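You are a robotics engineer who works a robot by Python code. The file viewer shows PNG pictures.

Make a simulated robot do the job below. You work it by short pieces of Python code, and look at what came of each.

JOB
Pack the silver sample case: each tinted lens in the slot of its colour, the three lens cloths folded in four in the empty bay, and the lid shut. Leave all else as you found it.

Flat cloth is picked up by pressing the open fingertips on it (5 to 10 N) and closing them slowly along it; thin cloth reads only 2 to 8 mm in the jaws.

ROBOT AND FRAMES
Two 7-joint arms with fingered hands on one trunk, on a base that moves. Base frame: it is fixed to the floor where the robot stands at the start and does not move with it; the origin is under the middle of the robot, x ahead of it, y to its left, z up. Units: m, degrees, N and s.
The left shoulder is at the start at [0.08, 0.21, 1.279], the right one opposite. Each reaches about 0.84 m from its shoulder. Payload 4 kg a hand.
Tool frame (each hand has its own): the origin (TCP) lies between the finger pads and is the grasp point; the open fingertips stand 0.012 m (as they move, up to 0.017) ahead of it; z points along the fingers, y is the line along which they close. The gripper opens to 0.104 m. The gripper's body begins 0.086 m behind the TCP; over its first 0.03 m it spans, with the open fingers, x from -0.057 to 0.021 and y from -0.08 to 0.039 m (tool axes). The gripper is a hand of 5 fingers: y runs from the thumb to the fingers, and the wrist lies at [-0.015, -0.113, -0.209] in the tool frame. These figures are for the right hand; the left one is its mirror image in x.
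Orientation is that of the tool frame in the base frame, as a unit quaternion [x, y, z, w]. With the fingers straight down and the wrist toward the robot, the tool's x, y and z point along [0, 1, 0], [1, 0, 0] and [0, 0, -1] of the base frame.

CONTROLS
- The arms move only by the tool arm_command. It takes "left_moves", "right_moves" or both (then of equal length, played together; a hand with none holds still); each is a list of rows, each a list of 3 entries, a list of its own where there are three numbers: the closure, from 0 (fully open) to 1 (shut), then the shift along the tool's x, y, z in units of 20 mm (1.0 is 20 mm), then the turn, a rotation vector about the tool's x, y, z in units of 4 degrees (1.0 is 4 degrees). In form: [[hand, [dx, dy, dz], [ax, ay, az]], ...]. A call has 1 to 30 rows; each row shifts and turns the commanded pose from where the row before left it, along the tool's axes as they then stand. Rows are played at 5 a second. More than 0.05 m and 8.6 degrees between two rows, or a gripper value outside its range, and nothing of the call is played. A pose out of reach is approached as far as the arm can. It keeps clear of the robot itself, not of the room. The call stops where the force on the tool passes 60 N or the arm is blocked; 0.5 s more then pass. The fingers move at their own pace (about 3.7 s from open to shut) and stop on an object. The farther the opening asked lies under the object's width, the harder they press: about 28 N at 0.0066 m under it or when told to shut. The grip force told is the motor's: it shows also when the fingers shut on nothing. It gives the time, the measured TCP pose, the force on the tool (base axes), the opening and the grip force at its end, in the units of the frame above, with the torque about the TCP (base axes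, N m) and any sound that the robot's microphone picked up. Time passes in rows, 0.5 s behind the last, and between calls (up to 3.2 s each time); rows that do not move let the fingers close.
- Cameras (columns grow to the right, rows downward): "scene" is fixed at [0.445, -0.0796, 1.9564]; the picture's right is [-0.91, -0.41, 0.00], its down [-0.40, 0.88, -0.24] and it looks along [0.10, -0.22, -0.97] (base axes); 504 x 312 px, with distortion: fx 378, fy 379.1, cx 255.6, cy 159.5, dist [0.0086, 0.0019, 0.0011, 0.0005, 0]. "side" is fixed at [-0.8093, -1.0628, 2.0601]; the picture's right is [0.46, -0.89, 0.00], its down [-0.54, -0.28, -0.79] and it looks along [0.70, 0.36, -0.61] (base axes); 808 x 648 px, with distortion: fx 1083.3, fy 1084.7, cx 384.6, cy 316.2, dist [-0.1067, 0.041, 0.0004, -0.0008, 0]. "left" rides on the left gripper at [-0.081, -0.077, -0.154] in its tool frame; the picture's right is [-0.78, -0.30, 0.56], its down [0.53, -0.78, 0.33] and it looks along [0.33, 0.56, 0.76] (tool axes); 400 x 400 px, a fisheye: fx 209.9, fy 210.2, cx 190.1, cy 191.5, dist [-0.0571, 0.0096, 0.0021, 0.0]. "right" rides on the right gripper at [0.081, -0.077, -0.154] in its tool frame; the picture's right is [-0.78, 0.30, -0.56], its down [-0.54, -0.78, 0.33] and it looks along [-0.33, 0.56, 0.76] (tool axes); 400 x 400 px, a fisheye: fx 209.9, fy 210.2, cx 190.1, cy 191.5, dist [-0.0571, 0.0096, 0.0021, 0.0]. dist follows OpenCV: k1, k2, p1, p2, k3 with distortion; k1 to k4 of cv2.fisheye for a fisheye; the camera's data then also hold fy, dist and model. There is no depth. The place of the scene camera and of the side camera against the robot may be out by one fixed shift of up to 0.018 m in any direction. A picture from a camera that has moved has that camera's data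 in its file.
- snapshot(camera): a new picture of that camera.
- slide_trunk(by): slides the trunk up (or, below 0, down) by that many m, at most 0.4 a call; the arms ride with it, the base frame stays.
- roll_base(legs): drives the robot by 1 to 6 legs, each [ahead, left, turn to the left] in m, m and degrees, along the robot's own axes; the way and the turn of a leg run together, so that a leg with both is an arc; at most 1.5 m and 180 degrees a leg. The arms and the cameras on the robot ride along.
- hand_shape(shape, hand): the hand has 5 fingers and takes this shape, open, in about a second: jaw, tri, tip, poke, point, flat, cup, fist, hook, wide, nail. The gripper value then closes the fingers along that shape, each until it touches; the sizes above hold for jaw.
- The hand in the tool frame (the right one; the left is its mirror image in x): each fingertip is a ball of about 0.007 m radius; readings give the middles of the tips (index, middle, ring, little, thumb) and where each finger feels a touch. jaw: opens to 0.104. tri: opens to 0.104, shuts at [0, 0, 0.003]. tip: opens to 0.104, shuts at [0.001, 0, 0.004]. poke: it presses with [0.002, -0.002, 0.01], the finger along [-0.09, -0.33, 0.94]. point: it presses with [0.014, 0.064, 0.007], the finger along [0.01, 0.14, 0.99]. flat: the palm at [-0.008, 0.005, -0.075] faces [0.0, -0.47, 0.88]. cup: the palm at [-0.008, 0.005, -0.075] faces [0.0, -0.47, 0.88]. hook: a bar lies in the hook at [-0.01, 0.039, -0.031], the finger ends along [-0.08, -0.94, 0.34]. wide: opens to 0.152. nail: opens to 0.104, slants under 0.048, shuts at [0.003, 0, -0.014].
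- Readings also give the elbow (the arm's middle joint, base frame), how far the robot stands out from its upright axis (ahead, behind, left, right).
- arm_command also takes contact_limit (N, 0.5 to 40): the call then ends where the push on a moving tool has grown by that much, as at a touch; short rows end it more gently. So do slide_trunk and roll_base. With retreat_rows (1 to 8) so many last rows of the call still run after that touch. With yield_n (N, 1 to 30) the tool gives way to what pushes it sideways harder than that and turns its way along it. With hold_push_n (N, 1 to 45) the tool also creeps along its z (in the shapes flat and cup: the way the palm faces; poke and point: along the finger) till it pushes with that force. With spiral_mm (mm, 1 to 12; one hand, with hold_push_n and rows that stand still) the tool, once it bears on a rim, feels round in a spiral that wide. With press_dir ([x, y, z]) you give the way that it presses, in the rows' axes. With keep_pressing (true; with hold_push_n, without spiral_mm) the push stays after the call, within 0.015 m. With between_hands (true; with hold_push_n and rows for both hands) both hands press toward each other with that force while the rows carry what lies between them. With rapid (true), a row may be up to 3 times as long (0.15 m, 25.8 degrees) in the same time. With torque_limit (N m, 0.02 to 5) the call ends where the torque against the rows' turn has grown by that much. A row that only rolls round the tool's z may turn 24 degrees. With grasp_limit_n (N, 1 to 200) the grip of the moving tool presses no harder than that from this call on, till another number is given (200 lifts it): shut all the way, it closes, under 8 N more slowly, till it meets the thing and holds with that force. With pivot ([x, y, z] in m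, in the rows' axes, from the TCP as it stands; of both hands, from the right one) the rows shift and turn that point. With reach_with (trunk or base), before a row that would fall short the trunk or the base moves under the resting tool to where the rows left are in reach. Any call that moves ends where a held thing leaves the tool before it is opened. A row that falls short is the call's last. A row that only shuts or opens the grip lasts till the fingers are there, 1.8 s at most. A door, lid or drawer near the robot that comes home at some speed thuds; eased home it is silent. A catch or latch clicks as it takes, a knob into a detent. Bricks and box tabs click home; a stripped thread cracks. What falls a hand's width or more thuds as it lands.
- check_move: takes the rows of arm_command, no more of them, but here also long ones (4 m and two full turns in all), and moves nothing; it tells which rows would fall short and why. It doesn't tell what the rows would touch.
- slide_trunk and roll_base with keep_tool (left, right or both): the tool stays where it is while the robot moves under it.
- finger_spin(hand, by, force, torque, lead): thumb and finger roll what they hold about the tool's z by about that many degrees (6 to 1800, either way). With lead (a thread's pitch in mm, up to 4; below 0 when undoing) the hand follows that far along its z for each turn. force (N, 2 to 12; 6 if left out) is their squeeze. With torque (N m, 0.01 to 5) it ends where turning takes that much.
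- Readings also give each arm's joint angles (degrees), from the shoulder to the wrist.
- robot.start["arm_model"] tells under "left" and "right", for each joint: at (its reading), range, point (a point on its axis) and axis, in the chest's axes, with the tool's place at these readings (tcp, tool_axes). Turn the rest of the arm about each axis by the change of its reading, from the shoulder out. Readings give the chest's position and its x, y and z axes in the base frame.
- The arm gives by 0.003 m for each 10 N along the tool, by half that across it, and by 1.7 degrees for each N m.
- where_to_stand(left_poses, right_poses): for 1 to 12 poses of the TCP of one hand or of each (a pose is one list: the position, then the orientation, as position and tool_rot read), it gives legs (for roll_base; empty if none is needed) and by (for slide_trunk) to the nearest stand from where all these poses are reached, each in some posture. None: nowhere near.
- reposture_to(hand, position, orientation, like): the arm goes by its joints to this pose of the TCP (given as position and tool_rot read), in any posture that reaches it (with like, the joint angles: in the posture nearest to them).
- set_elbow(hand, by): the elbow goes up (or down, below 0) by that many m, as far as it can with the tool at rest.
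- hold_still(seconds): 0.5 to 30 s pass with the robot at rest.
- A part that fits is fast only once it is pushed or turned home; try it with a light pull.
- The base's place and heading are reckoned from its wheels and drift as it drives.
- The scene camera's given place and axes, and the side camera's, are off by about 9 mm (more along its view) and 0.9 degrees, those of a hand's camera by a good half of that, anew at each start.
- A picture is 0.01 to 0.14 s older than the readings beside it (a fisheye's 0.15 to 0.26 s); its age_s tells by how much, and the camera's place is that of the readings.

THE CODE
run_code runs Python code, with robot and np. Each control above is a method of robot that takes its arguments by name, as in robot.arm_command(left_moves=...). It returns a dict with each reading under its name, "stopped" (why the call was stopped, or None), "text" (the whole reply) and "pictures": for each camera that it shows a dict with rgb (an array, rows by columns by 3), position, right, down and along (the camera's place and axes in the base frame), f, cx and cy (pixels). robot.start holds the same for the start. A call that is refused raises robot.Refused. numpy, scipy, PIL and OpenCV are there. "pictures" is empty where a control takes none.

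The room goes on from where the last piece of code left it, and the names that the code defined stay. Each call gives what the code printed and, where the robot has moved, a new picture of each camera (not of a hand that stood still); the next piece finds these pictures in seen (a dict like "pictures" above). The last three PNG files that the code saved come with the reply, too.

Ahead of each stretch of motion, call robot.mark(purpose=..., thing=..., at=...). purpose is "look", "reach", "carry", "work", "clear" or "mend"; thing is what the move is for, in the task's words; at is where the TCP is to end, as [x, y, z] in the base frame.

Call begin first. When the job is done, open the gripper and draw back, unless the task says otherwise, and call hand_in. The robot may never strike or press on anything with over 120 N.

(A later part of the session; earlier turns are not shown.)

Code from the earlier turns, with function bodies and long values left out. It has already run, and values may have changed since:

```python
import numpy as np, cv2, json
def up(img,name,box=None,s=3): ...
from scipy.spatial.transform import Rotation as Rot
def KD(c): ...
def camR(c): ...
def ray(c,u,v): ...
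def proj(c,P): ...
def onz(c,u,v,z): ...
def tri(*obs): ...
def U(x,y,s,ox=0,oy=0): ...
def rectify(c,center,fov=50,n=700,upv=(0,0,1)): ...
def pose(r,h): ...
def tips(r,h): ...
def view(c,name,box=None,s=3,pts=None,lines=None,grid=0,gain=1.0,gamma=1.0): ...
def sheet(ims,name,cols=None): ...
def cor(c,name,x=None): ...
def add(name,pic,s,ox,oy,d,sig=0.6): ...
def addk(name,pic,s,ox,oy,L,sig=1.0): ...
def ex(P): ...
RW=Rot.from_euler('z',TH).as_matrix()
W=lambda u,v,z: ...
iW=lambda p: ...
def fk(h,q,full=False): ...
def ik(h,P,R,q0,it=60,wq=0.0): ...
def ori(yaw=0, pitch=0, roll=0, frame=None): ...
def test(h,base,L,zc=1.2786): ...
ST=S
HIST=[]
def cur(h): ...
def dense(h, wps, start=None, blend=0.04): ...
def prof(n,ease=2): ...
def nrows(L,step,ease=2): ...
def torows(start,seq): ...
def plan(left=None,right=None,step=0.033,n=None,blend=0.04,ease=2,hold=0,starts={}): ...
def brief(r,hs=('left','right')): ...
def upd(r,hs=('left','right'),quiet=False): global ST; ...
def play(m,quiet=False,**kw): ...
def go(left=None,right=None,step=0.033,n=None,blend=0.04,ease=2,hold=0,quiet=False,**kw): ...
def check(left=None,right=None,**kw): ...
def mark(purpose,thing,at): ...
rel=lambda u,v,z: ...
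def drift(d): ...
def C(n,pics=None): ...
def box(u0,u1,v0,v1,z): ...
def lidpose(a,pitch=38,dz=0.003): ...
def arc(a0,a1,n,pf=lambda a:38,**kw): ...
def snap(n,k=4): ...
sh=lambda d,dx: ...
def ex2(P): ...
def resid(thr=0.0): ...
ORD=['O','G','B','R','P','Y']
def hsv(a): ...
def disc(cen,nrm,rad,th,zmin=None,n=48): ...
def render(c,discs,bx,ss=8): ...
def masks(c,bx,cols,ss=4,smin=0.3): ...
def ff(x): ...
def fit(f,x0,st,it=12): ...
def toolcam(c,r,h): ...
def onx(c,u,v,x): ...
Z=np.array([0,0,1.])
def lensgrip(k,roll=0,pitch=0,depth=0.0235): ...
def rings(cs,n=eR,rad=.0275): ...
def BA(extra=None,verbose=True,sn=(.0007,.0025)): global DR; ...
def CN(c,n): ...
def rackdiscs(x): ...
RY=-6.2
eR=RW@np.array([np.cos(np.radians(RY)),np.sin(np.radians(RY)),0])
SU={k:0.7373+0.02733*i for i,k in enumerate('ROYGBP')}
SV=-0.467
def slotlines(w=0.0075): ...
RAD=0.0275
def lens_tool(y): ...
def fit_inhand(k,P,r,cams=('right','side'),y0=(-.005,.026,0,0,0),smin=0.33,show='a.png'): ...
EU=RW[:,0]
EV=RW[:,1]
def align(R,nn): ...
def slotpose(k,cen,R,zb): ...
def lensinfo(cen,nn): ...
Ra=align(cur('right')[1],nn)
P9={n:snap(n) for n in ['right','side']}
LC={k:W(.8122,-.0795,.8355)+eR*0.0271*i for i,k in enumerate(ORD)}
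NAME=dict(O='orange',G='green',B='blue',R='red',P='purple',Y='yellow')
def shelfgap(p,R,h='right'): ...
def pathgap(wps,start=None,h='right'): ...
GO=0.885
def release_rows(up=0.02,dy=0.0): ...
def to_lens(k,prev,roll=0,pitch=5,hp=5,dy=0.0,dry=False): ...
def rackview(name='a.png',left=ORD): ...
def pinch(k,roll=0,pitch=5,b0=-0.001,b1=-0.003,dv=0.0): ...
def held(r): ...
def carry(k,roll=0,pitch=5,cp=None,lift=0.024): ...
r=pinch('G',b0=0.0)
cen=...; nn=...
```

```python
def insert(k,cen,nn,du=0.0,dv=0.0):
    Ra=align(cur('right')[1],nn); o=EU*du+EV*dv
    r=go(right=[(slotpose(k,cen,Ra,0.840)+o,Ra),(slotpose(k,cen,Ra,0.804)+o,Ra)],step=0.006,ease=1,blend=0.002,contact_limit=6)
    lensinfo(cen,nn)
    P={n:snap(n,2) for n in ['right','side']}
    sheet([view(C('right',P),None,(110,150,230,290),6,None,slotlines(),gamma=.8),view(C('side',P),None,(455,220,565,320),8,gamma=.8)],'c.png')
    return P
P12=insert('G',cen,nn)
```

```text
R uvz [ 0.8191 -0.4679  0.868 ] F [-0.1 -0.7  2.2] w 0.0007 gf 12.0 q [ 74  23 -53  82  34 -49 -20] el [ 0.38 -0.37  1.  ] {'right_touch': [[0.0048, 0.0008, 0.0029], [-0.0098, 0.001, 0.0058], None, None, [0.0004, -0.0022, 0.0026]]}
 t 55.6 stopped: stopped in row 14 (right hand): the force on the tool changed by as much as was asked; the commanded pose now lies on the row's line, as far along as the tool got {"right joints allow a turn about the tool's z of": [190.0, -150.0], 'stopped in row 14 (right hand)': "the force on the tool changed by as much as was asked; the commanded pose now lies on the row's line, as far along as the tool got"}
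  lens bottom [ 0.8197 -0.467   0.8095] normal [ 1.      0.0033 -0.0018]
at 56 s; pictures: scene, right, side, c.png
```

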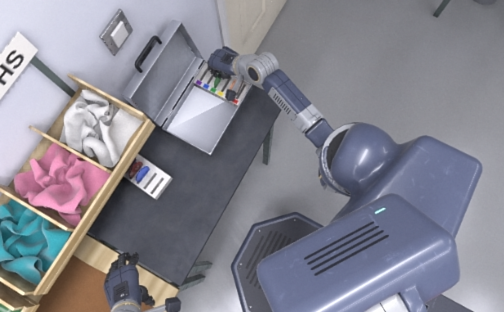

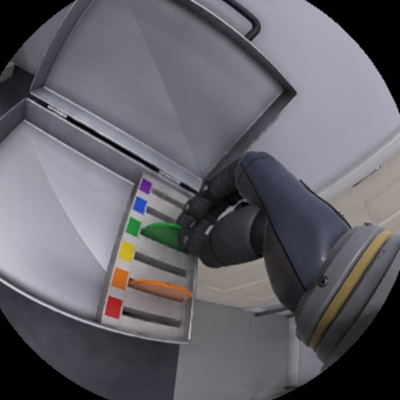

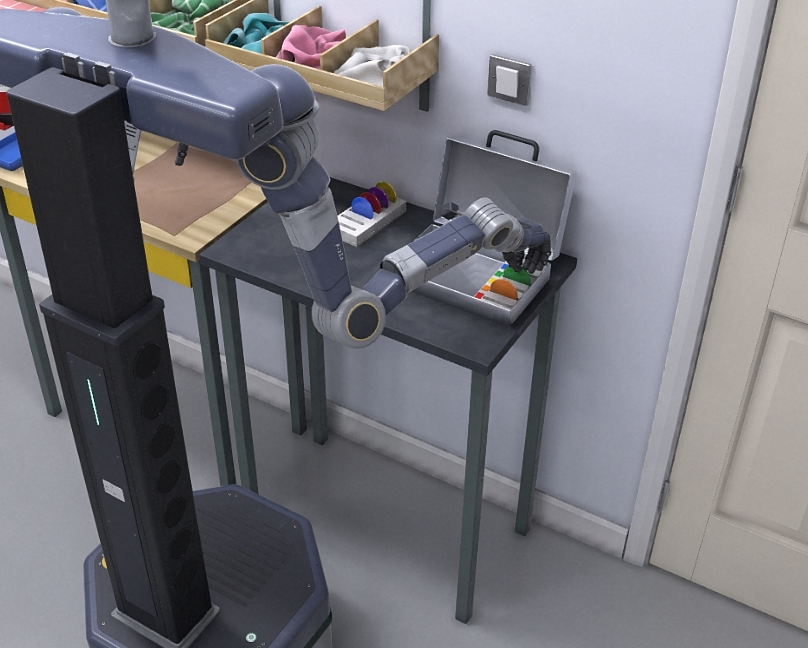

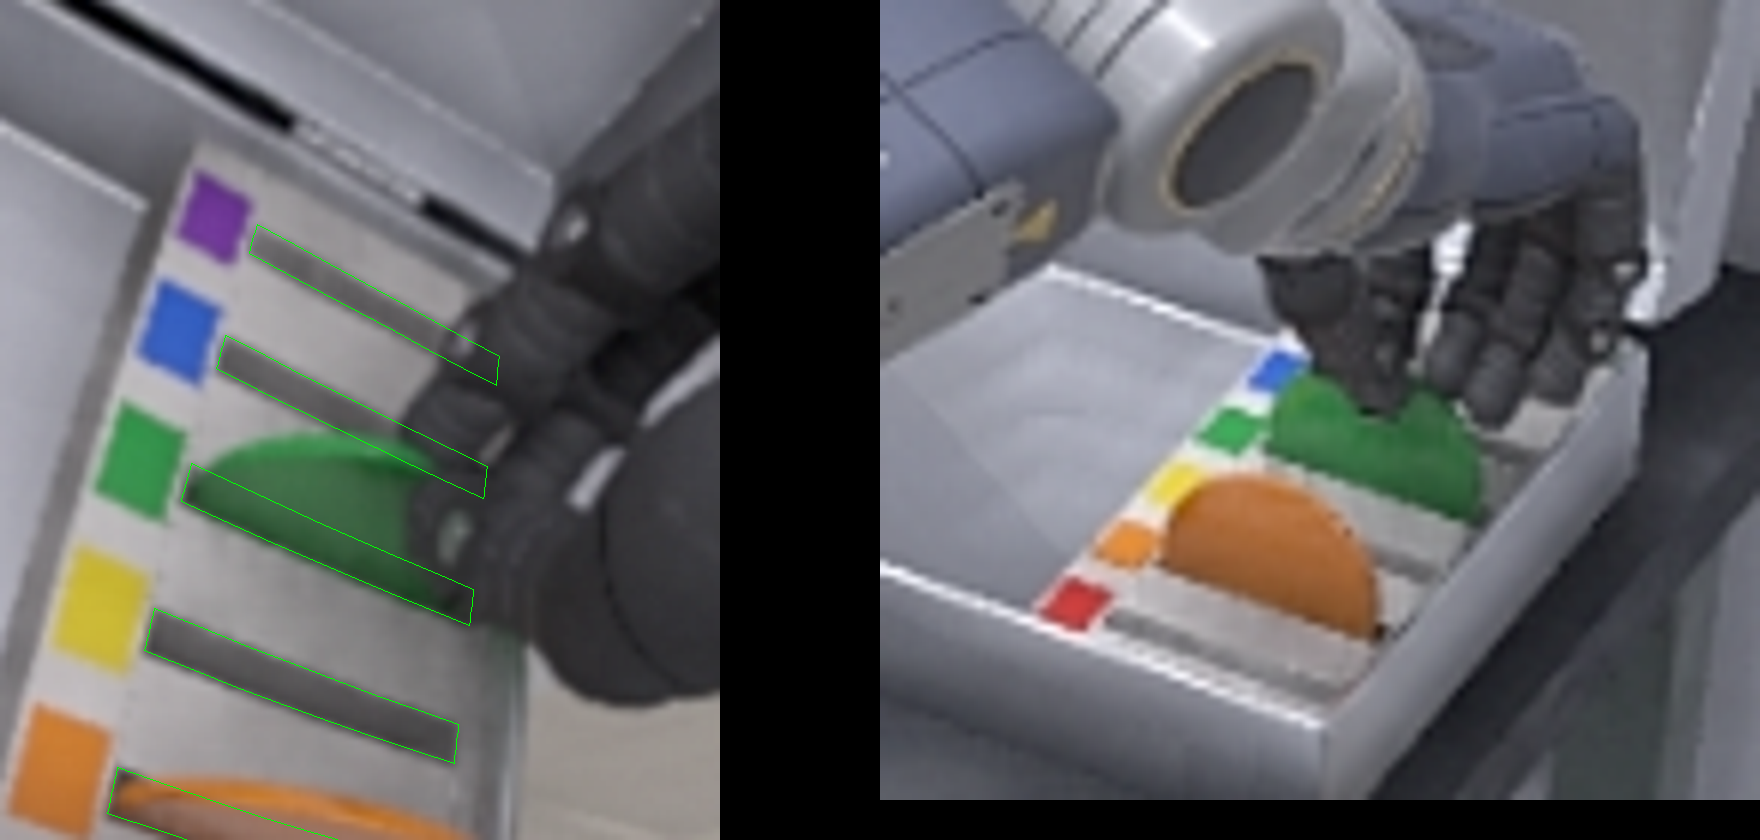

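```python
for r in HIST[-5:]: print(r['clock'],iW(r['right_position']),r.get('right_touch'),r['right_fingertips'][:3],r['right_fingertips'][4],r['right_force'])
to_lens('B','G')
P13=rackview(left=ORD[2:]); S13=ST
```

```text
45.7 [ 0.8338 -0.0803  0.86  ] None [[0.0059, 0.013, 0.0037], [-0.0106, 0.0126, 0.004], [-0.0266, 0.0134, 0.0003]] [0.0003, -0.0136, 0.0032] [-0.5, -0.5, 2.0]
46.7 [ 0.8362 -0.0795  0.8606] [[0.0066, 0.0008, 0.004], [-0.0112, 0.0011, 0.003], [-0.0238, 0.0015, 0.0065], None, [0.0004, -0.0019, 0.0026]] [[0.0067, 0.0061, 0.0033], [-0.0109, 0.0064, 0.0035], [-0.0277, 0.0018, 0.0006]] [0.0002, -0.007, 0.002] [-0.3, -1.4, 2.0]
47.8 [ 0.8367 -0.0802  0.8845] [[0.0058, 0.0017, 0.0026], [-0.0103, 0.0023, 0.0058], None, None, [0.0008, -0.0014, 0.0023]] [[0.0067, 0.0061, 0.0033], [-0.0109, 0.0064, 0.0035], [-0.0264, -0.0008, -0.0004]] [0.0002, -0.007, 0.002] [2.8, -0.2, 1.1]
52.0 [ 0.816  -0.4634  0.9001] [[0.0047, 0.001, 0.0035], [-0.0102, 0.0018, 0.0068], None, None, [-0.0004, -0.002, 0.0029]] [[0.0067, 0.0061, 0.0033], [-0.0116, 0.0062, 0.0028], [-0.0264, -0.0008, -0.0004]] [0.0002, -0.007, 0.002] [0.1, 1.8, -0.7]
55.6 [ 0.8191 -0.4679  0.868 ] [[0.0048, 0.0008, 0.0029], [-0.0098, 0.001, 0.0058], None, None, [0.0004, -0.0022, 0.0026]] [[0.0067, 0.0061, 0.0033], [-0.0116, 0.0062, 0.0028], [-0.0264, -0.0008, -0.0004]] [0.0002, -0.007, 0.002] [-0.2, -0.7, 2.2]
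shelf gap 0.0282
R uvz [ 0.8631 -0.0828  0.8817] F [0.4 0.5 2.5] w 0.0102 gf 0.0 q [  9  36 -58  76  -4 -71  57] el [ 0.53 -0.31  1.03] 
 t 61.9 stopped: None {"right joints allow a turn about the tool's z of": [90.0, -130.0]}
at 62 s; pictures: scene, right, side, a.png
```

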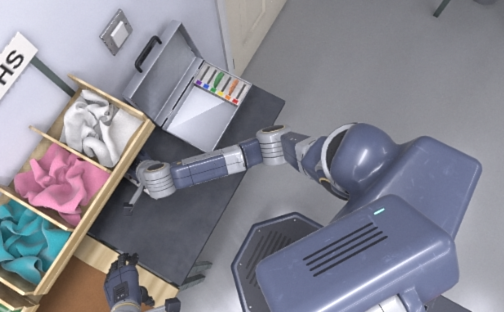

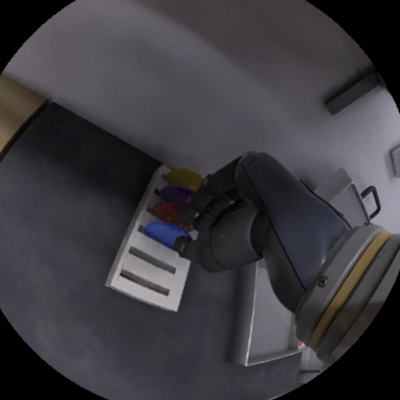

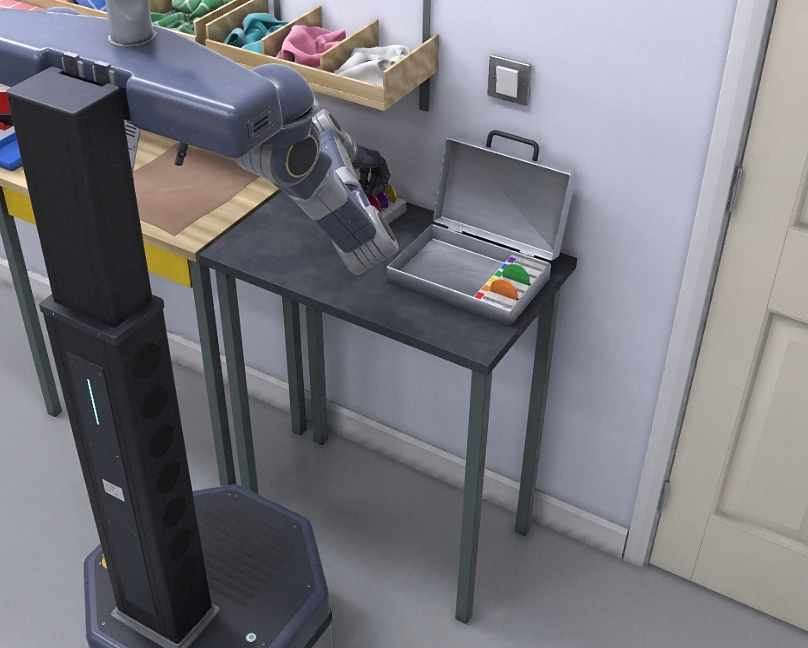

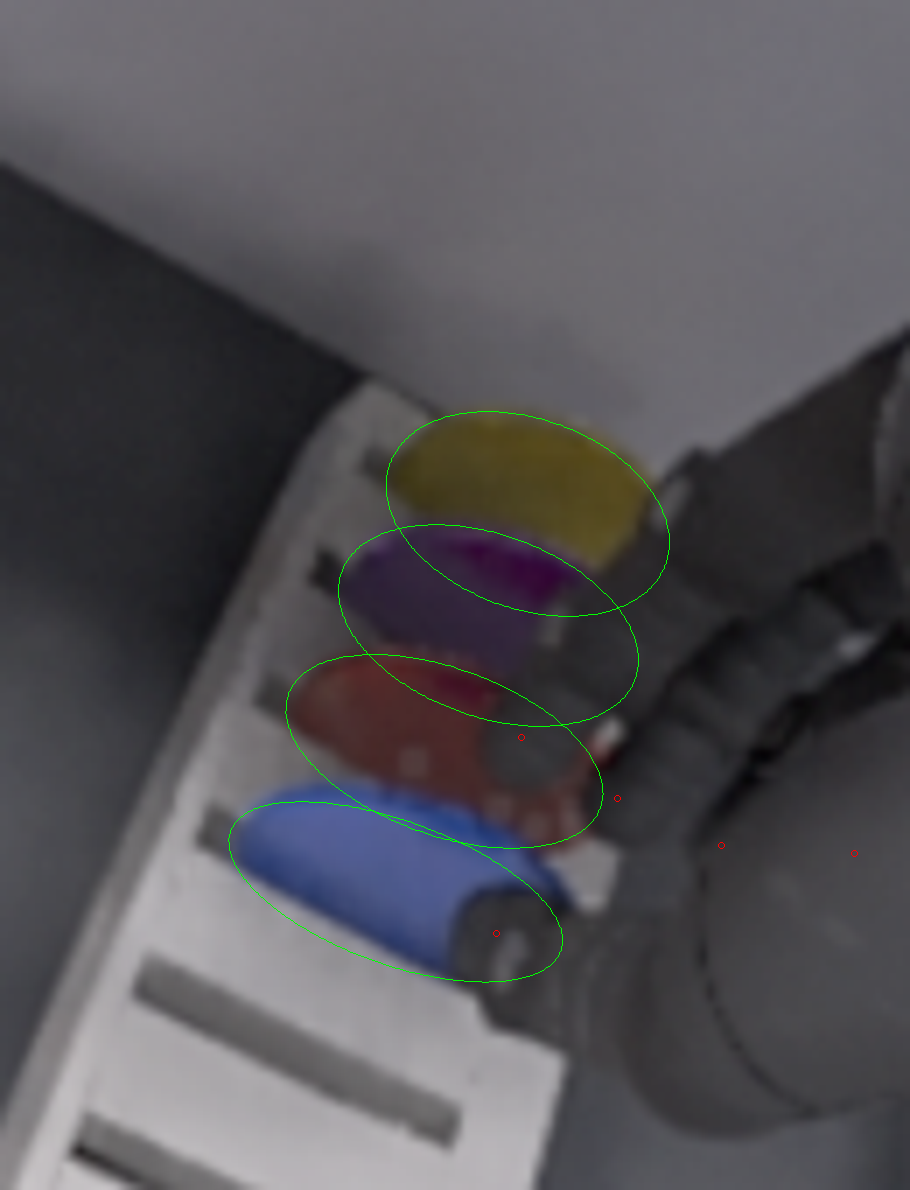

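```python
def pinch(k,roll=0,pitch=5,b0=0.0,b1=-0.003,dv=0.0,depth=0.0232,bf=0.0015):
    g,Rg=lensgrip(k,roll,pitch,depth); g=g+EV*dv
    r=go(right=[(g+eR*b0+Z*0.017,Rg),(g+eR*b0+Z*0.009,Rg),(g+eR*b1,Rg)],step=0.006,ease=1,blend=0.002,contact_limit=8)
    if r['stopped']: return r
    d=(bf-b1)/0.04
    r=play({'right_moves':[[1.0,[0,d,0],[0,0,0]],[1.0,[0,d,0],[0,0,0]],[1.0,[0,0,0],[0,0,0]]]},grasp_limit_n=14)
    print('  off slot',(cur('right')[0]-g)@eR)
    return r
r=pinch('B')
if held(r) and not r['stopped']:
    P14=carry('B'); S14=ST
    if P14:
        cen,nn=fit_inhand('B',P14,ST); lensinfo(cen,nn)
        view(C('right',P14),'b.png',(110,120,230,290),6,None,slotlines(),gamma=.8)
```

```text
R uvz [ 0.8612 -0.0816  0.859 ] F [-0.1  0.7  1.7] w 0.0102 gf 0.0 q [  9  35 -58  73  -6 -68  58] el [ 0.52 -0.3   1.03] 
 t 63.3 stopped: None {"right joints allow a turn about the tool's z of": [90.0, -130.0]}
R uvz [ 0.866  -0.0825  0.8589] F [-0.6  0.6  1.8] w 0.0 gf 14.6 q [  9  35 -58  72  -6 -67  58] el [ 0.53 -0.3   1.03] {'right_touch': [[0.0063, 0.0028, 0.0042], [-0.0109, 0.0026, 0.0023], [-0.024, 0.0016, 0.0042], None, [0.0002, -0.0017, 0.0036]]}
 t 64.4 stopped: None {"right joints allow a turn about the tool's z of": [90.0, -130.0]}
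  off slot 0.0016447579057763707
shelf gap 0.0242
R uvz [ 0.8432 -0.463   0.9198] F [-0.3  1.3  2.2] w 0.0 gf 14.3 q [ 64  37 -50  80  38 -63 -14] el [ 0.43 -0.42  1.03] {'right_touch': [[0.0058, 0.0031, 0.0044], [-0.0113, 0.0023, 0.0025], [-0.0239, 0.0003, 0.0048], None, [0.0003, -0.0008, 0.0025]]}
 t 69.7 stopped: None {"right joints allow a turn about the tool's z of": [160.0, -100.0]}
B centre [-0.0026 -0.0015  0.0215] tilt -6.5 twist 1.9 rest [0.0007 0.0004 0.001  0.0009] 8.6
  lens bottom [ 0.8426 -0.4657  0.8708] normal [ 0.9988 -0.0383 -0.0306]
at 70 s; pictures: scene, right, side, a.png, b.png
```

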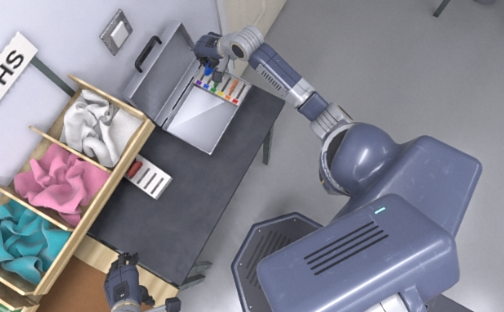

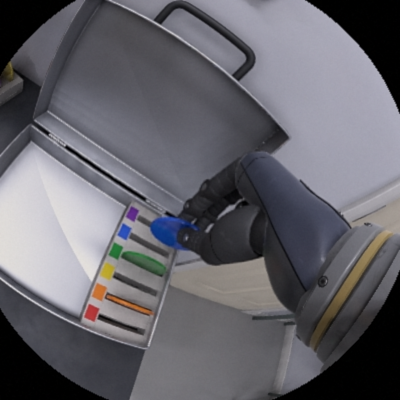

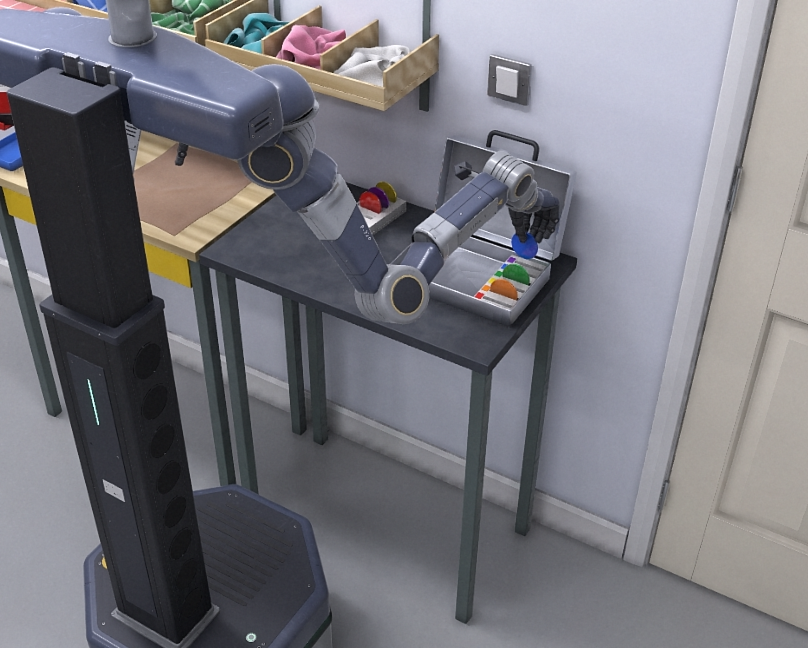

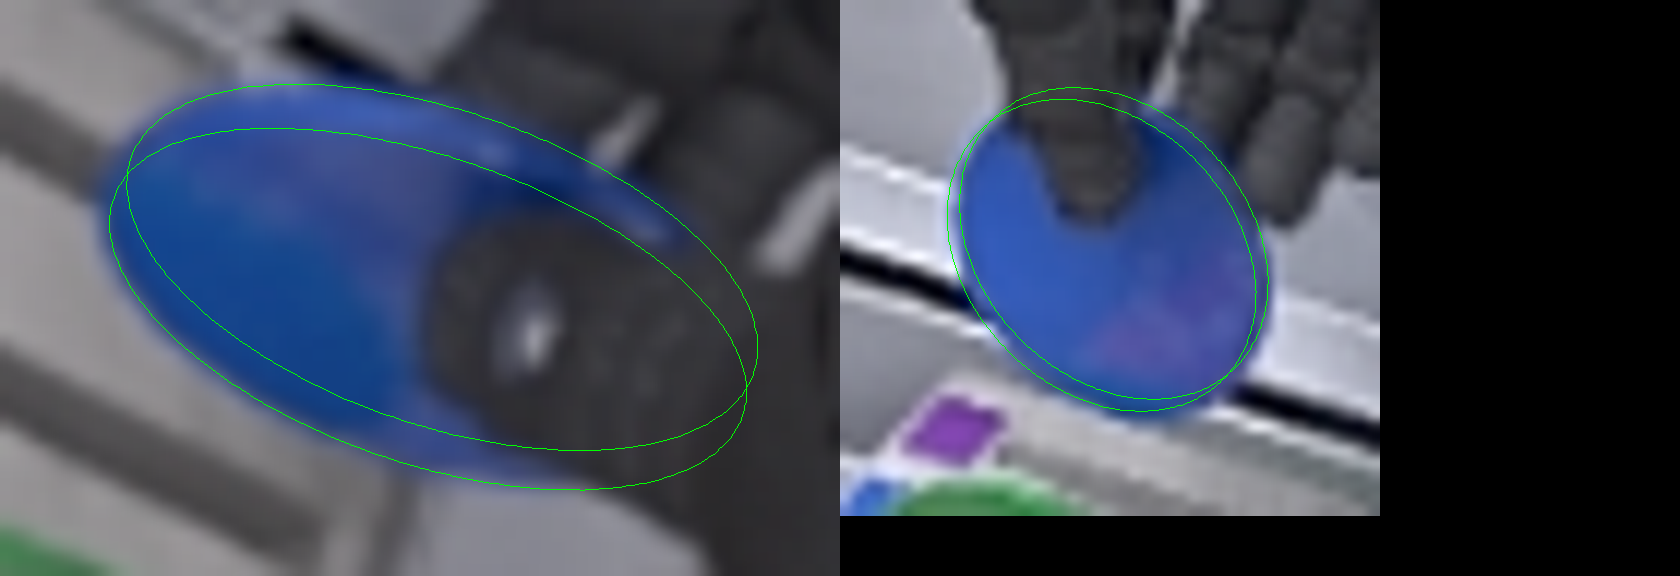

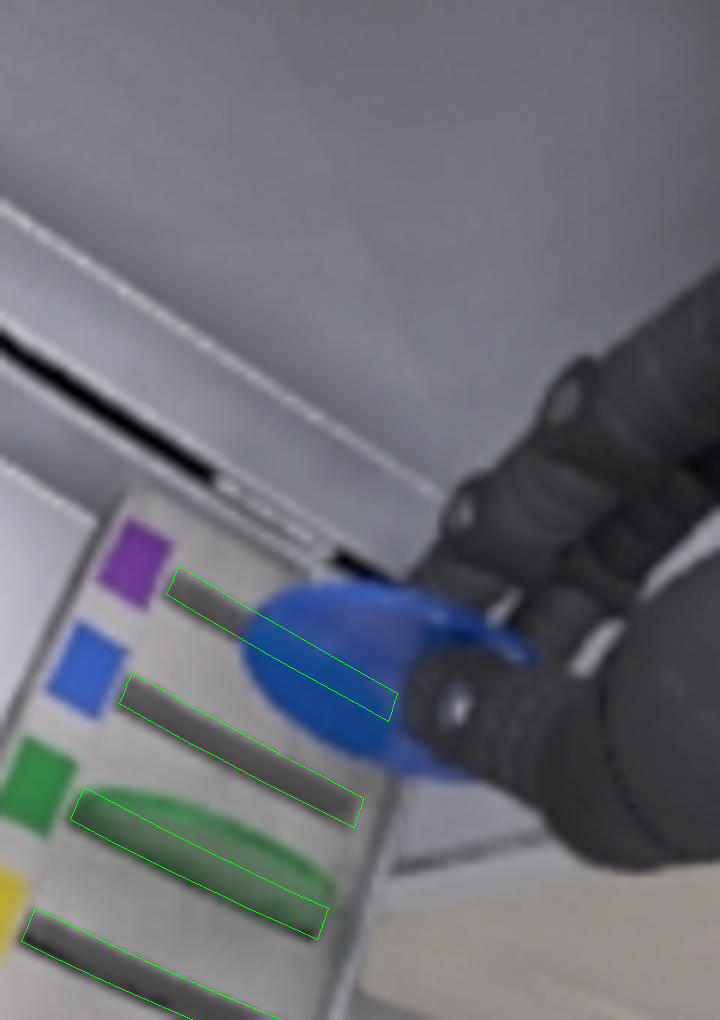

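```python
P15=insert('B',cen,nn)
to_lens('R','B',roll=-8,pitch=6,hp=10,dy=0.003,dry=True)
to_lens('P','B',roll=-15,pitch=7,hp=14,dy=0.003,dry=True)
to_lens('Y','B',roll=-15,pitch=7,hp=14,dy=0.003,dry=True)
for k,ro,pi in (('R',-8,6),('R',0,6),('P',-15,7),('Y',-15,7),('Y',-22,7)):
    g,Rg=lensgrip(k,ro,pi,.0232); print(k,ro,pi,[round(shelfgap(g+Z*d,Rg),4) for d in (0,.01,.024)])
```

```text
R uvz [ 0.8461 -0.4643  0.858 ] F [-0.   0.6  6.9] w 0.0 gf 13.9 q [ 64  33 -51  71  42 -51 -24] el [ 0.42 -0.41  1.02] {'right_touch': [[0.0054, 0.002, 0.004], [-0.0112, 0.0013, 0.0025], [-0.0242, -0.0002, 0.0043], None, [0.0002, -0.0011, 0.0031]]}
 t 72.9 stopped: None {"right joints allow a turn about the tool's z of": [150.0, -80.0]}
  lens bottom [ 0.8475 -0.4669  0.809 ] normal [0.9999 0.0058 0.0087]
shelf gap 0.0226
shelf gap 0.0222
shelf gap 0.0187
R -8 6 [np.float64(0.0247), np.float64(0.0159), np.float64(0.0041)]
R 0 6 [np.float64(0.0258), np.float64(0.0172), np.float64(0.0059)]
P -15 7 [np.float64(0.0239), np.float64(0.0139), np.float64(0.0)]
Y -15 7 [np.float64(0.0236), np.float64(0.0136), np.float64(-0.0004)]
Y -22 7 [np.float64(0.0311), np.float64(0.0211), np.float64(0.0071)]
at 73 s; pictures: scene, right, side, c.png
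```

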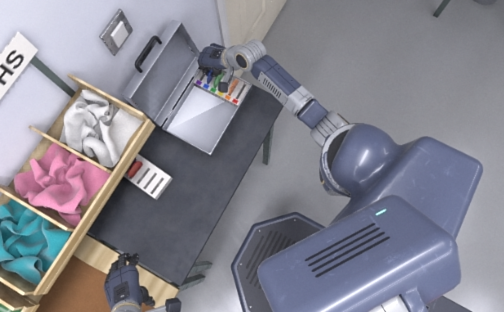

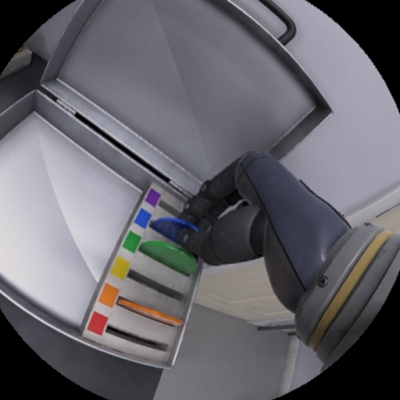

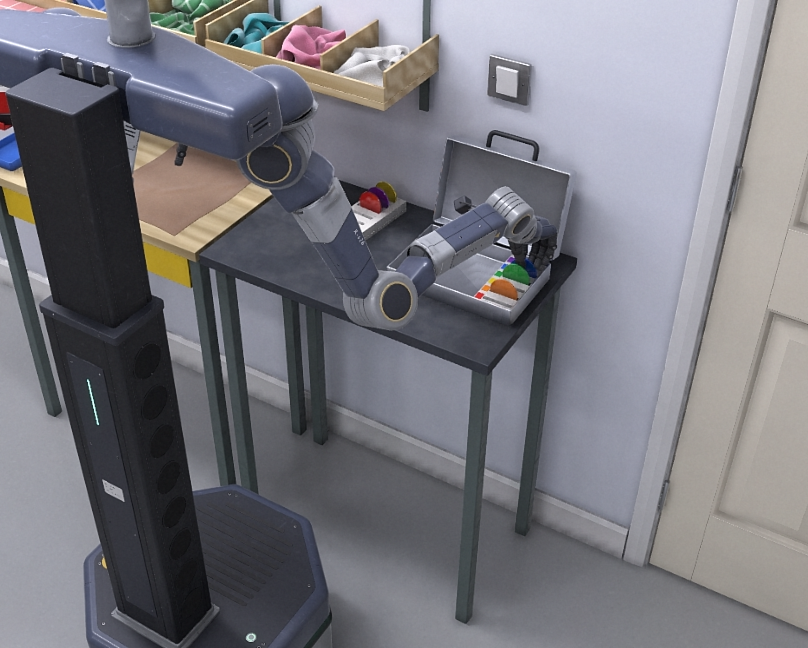

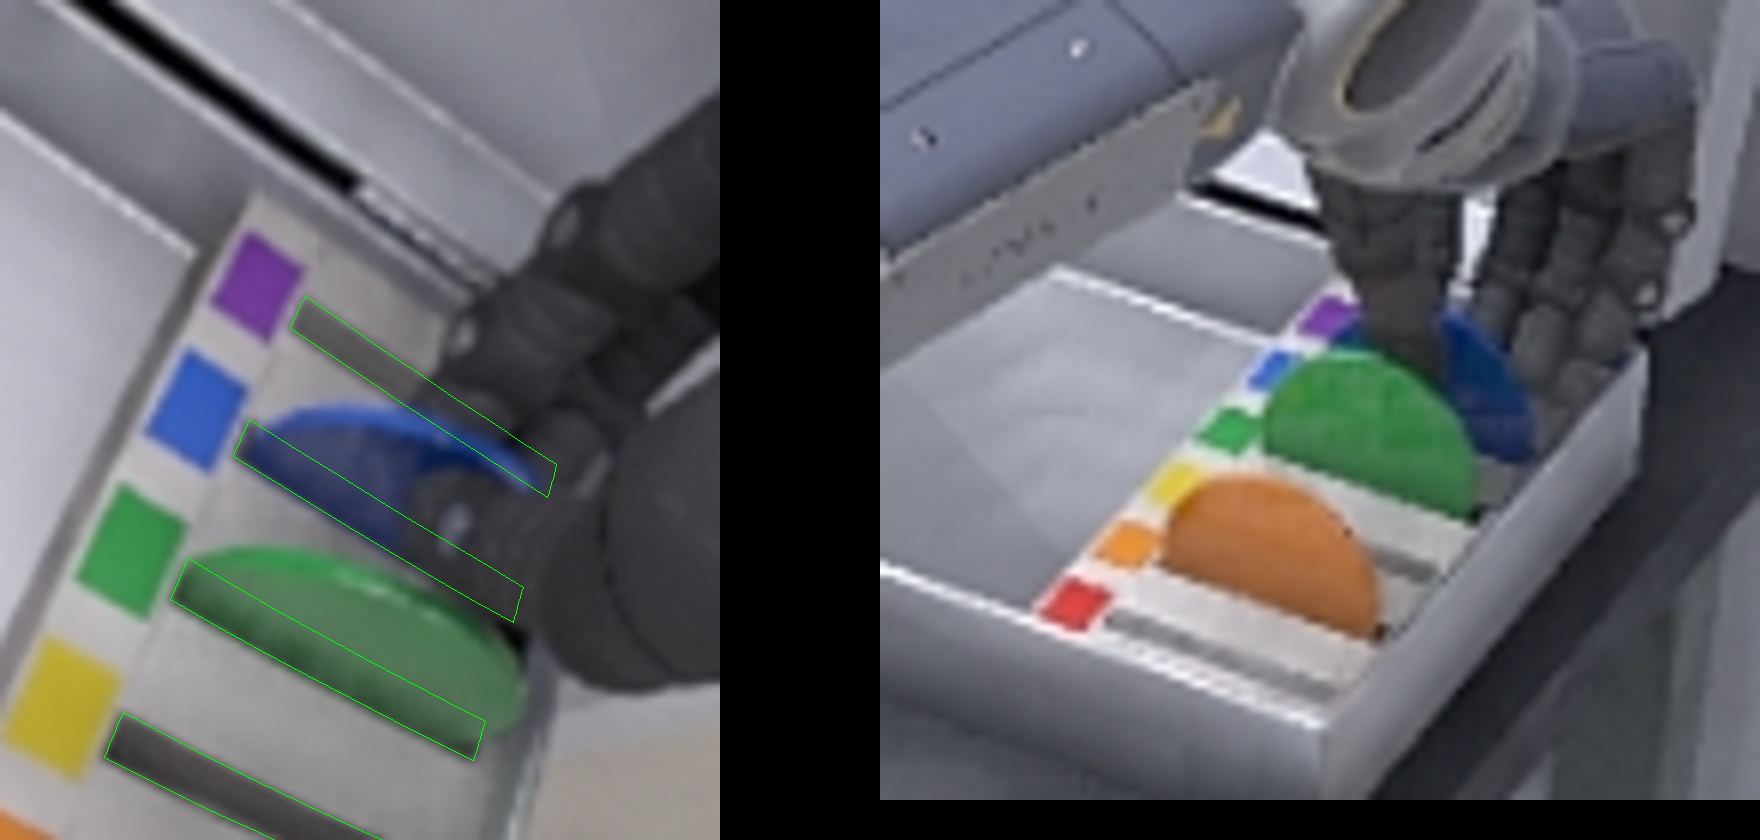

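```python
def release_rows(up=0.02,dy=0.0,pre=0.0):
    p,R=cur('right')
    seq=[(p+R[:,1]*dy/2,R,GO),(p+R[:,1]*dy,R,GO),(p+R[:,1]*dy+Z*0.003,R,GO),(p+R[:,1]*dy+Z*0.009,R,GO)]
    if pre: seq=[(p,R,1.0)]+seq
    return torows((p-Z*pre,R),seq),seq[-1][:2]
def to_lens(k,prev,roll=0,pitch=5,hp=5,dy=0.0,dry=False,pre=0.0):
    rows,st=release_rows(dy=dy,pre=pre); g,Rg=lensgrip(k,roll,pitch,0.025); Rh=ori(RY,hp,roll)
    hov=g+Z*0.019-eR*0.001; s=iW(st[0]); gu=iW(g)
    wps=[(st[0]+Z*0.03,st[1],GO),(W(min(s[0],.82),-.36,.905),ori(0,pitch,roll/2),GO),(W(min(gu[0]-.02,.835),-.15,.9),Rh,GO),(hov-eR*0.02+Z*0.002,Rh,GO),(hov,Rh,GO)]
    print('shelf gap',pathgap(wps+[(g,Rg)],st))
    if dry: return
    mark('clear',NAME[prev]+' lens',st[0]+Z*0.03); play({'right_moves':rows},quiet=True)
    mark('reach',NAME[k]+' lens',g)
    return go(right=wps,hold=1,blend=0.025)
to_lens('R','B',roll=0,pitch=6.5,hp=9,dy=0.003,pre=0.0045)
P16=rackview(left=ORD[3:]); S16=ST
view(C('left',{'left':snap('left')}),'b.png',s=3,gamma=.8)
```

```text
shelf gap 0.0227
R uvz [ 0.8909 -0.0855  0.8779] F [-0.1  1.4  3.2] w 0.0105 gf 0.1 q [  8  38 -57  71  -7 -66  58] el [ 0.54 -0.3   1.03] 
 t 78.3 stopped: None {"right joints allow a turn about the tool's z of": [80.0, -130.0]}
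at 78 s; pictures: scene, right, side, a.png, b.png
```

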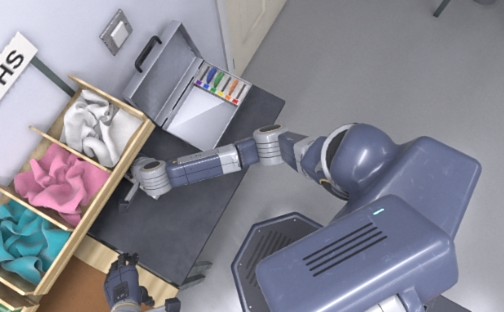

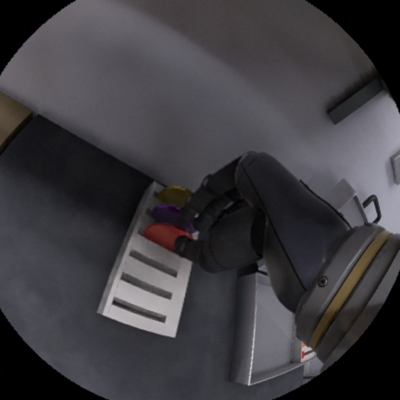

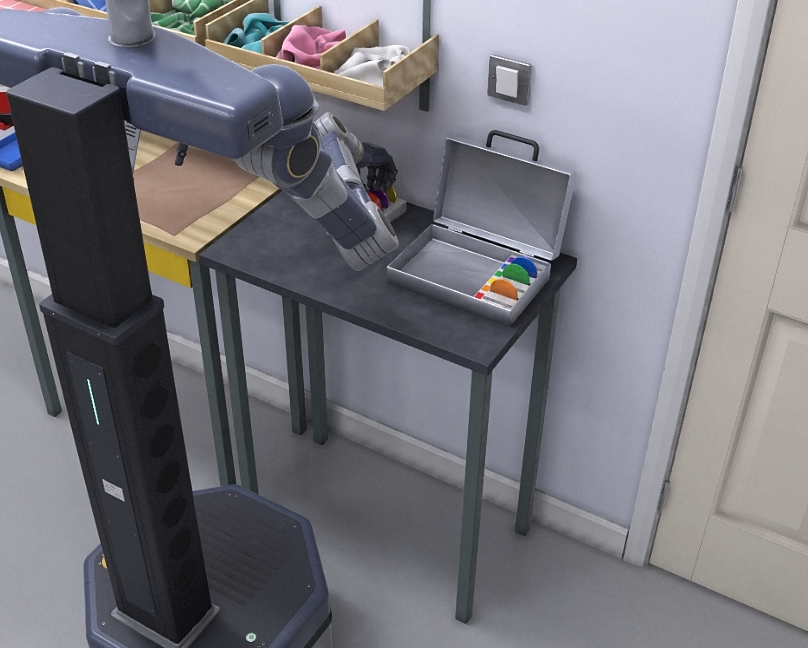

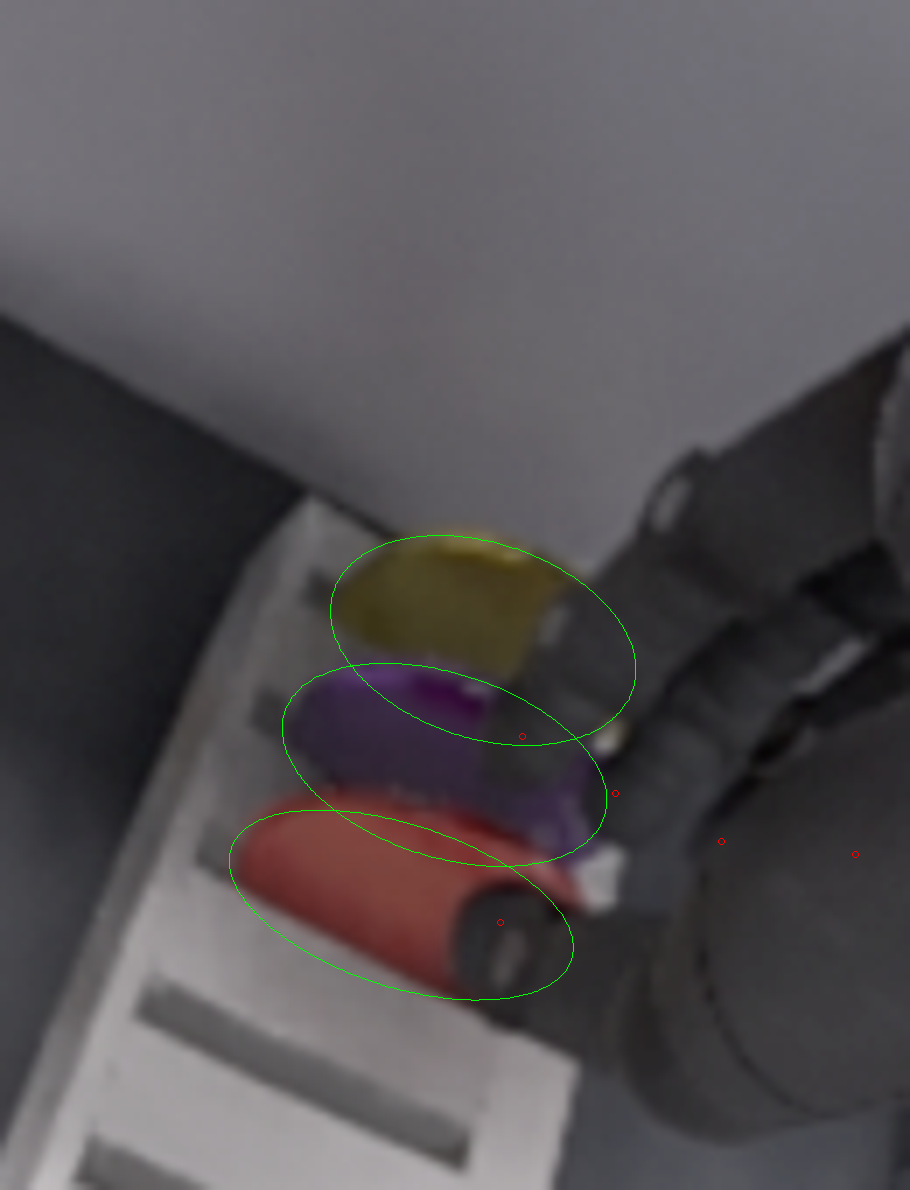

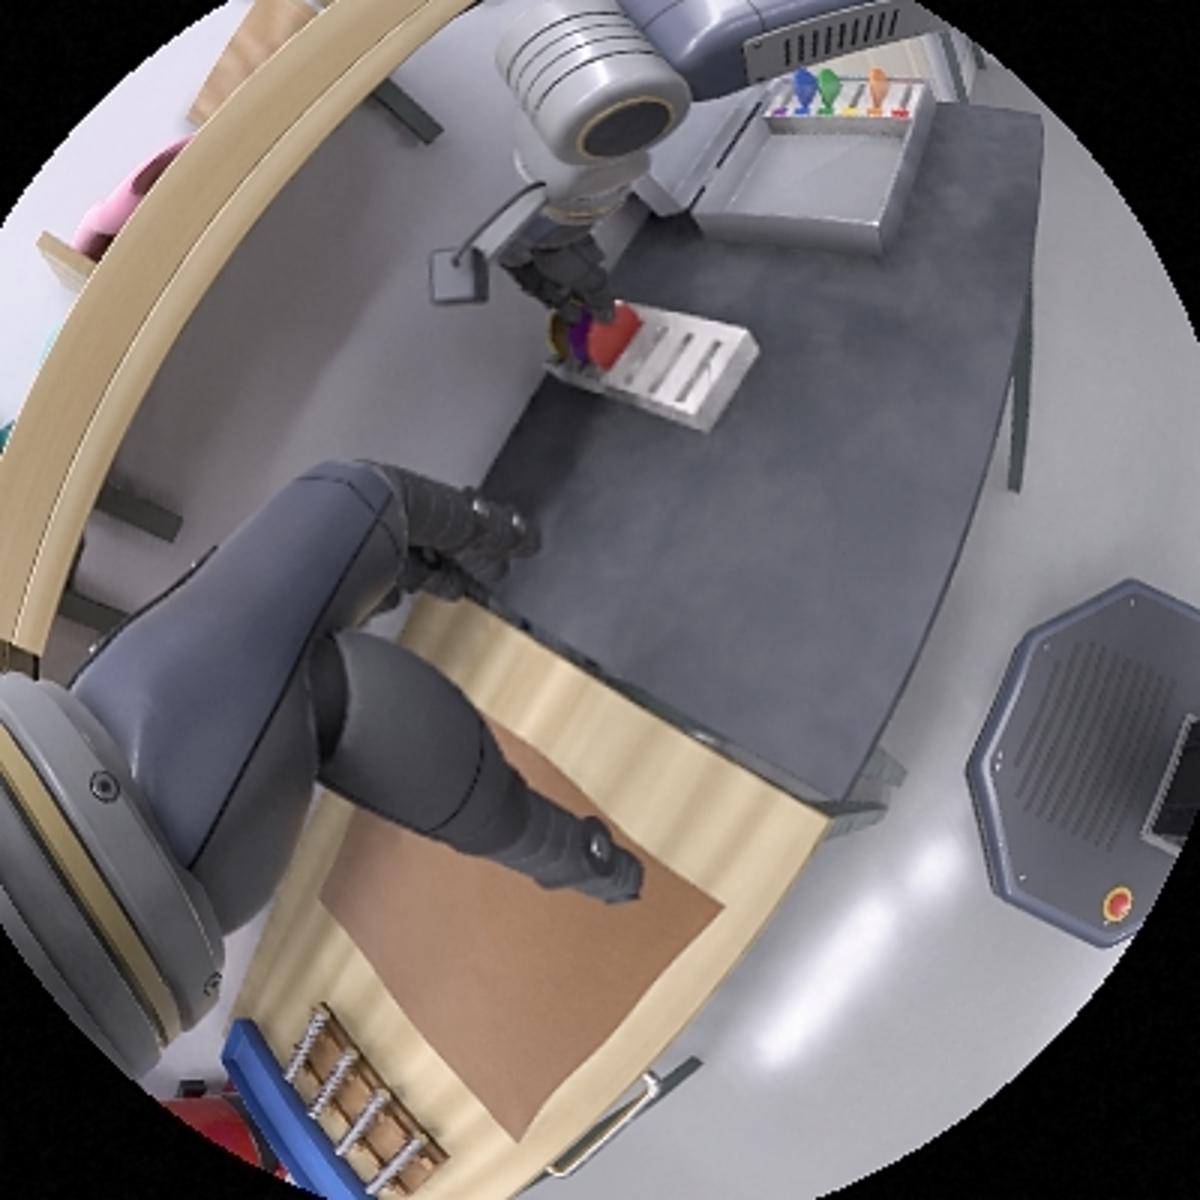

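```python
r=pinch('R',pitch=6.5,b0=0.001,dv=-0.001,bf=0.001)
if held(r) and not r['stopped']:
    P17=carry('R',pitch=6.5,cp=10,lift=0.0225); S17=ST
    if P17:
        cen,nn=fit_inhand('R',P17,ST); lensinfo(cen,nn)
        view(C('right',P17),'b.png',(110,120,230,320),5,None,slotlines(),gamma=.8)
```

```text
R uvz [ 0.8869 -0.0857  0.8581] F [-0.1 -0.7  2.6] w 0.0105 gf 0.2 q [  7  37 -56  68  -6 -64  58] el [ 0.54 -0.3   1.03] 
 t 80.0 stopped: None {"right joints allow a turn about the tool's z of": [80.0, -120.0]}
R uvz [ 0.8913 -0.0859  0.8586] F [-0.2 -0.6  1.4] w 0.0 gf 13.8 q [  7  38 -56  67  -5 -64  58] el [ 0.54 -0.3   1.03] {'right_touch': [[0.0058, 0.0015, 0.0032], [-0.0116, 0.0024, 0.0035], [-0.0246, 0.0013, 0.0072], None, [0.0004, -0.0008, 0.0036]]}
 t 81.1 stopped: None {"right joints allow a turn about the tool's z of": [80.0, -120.0]}
  off slot 0.0005110723668140621
shelf gap 0.0144
R uvz [ 0.7346 -0.463   0.9216] F [1.  1.1 1. ] w 0.0 gf 14.3 q [ 76  16 -38 100  34 -75 -32] el [ 0.37 -0.33  0.99] {'right_touch': [[0.0058, 0.002, 0.0042], [-0.0098, 0.0012, 0.0029], [-0.0232, -0.0002, 0.0065], None, [0.0002, -0.0027, 0.003]]}
 t 86.9 stopped: None {"right joints allow a turn about the tool's z of": [120.0, -170.0]}
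R centre [-0.0018 -0.0029  0.0213] tilt -9.1 twist 3.6 rest [0.0002 0.0001 0.0003 0.0001] 3.7
  lens bottom [ 0.7328 -0.4649  0.8727] normal [ 0.9969 -0.064  -0.0458]
at 87 s; pictures: scene, right, side, a.png, b.png
```

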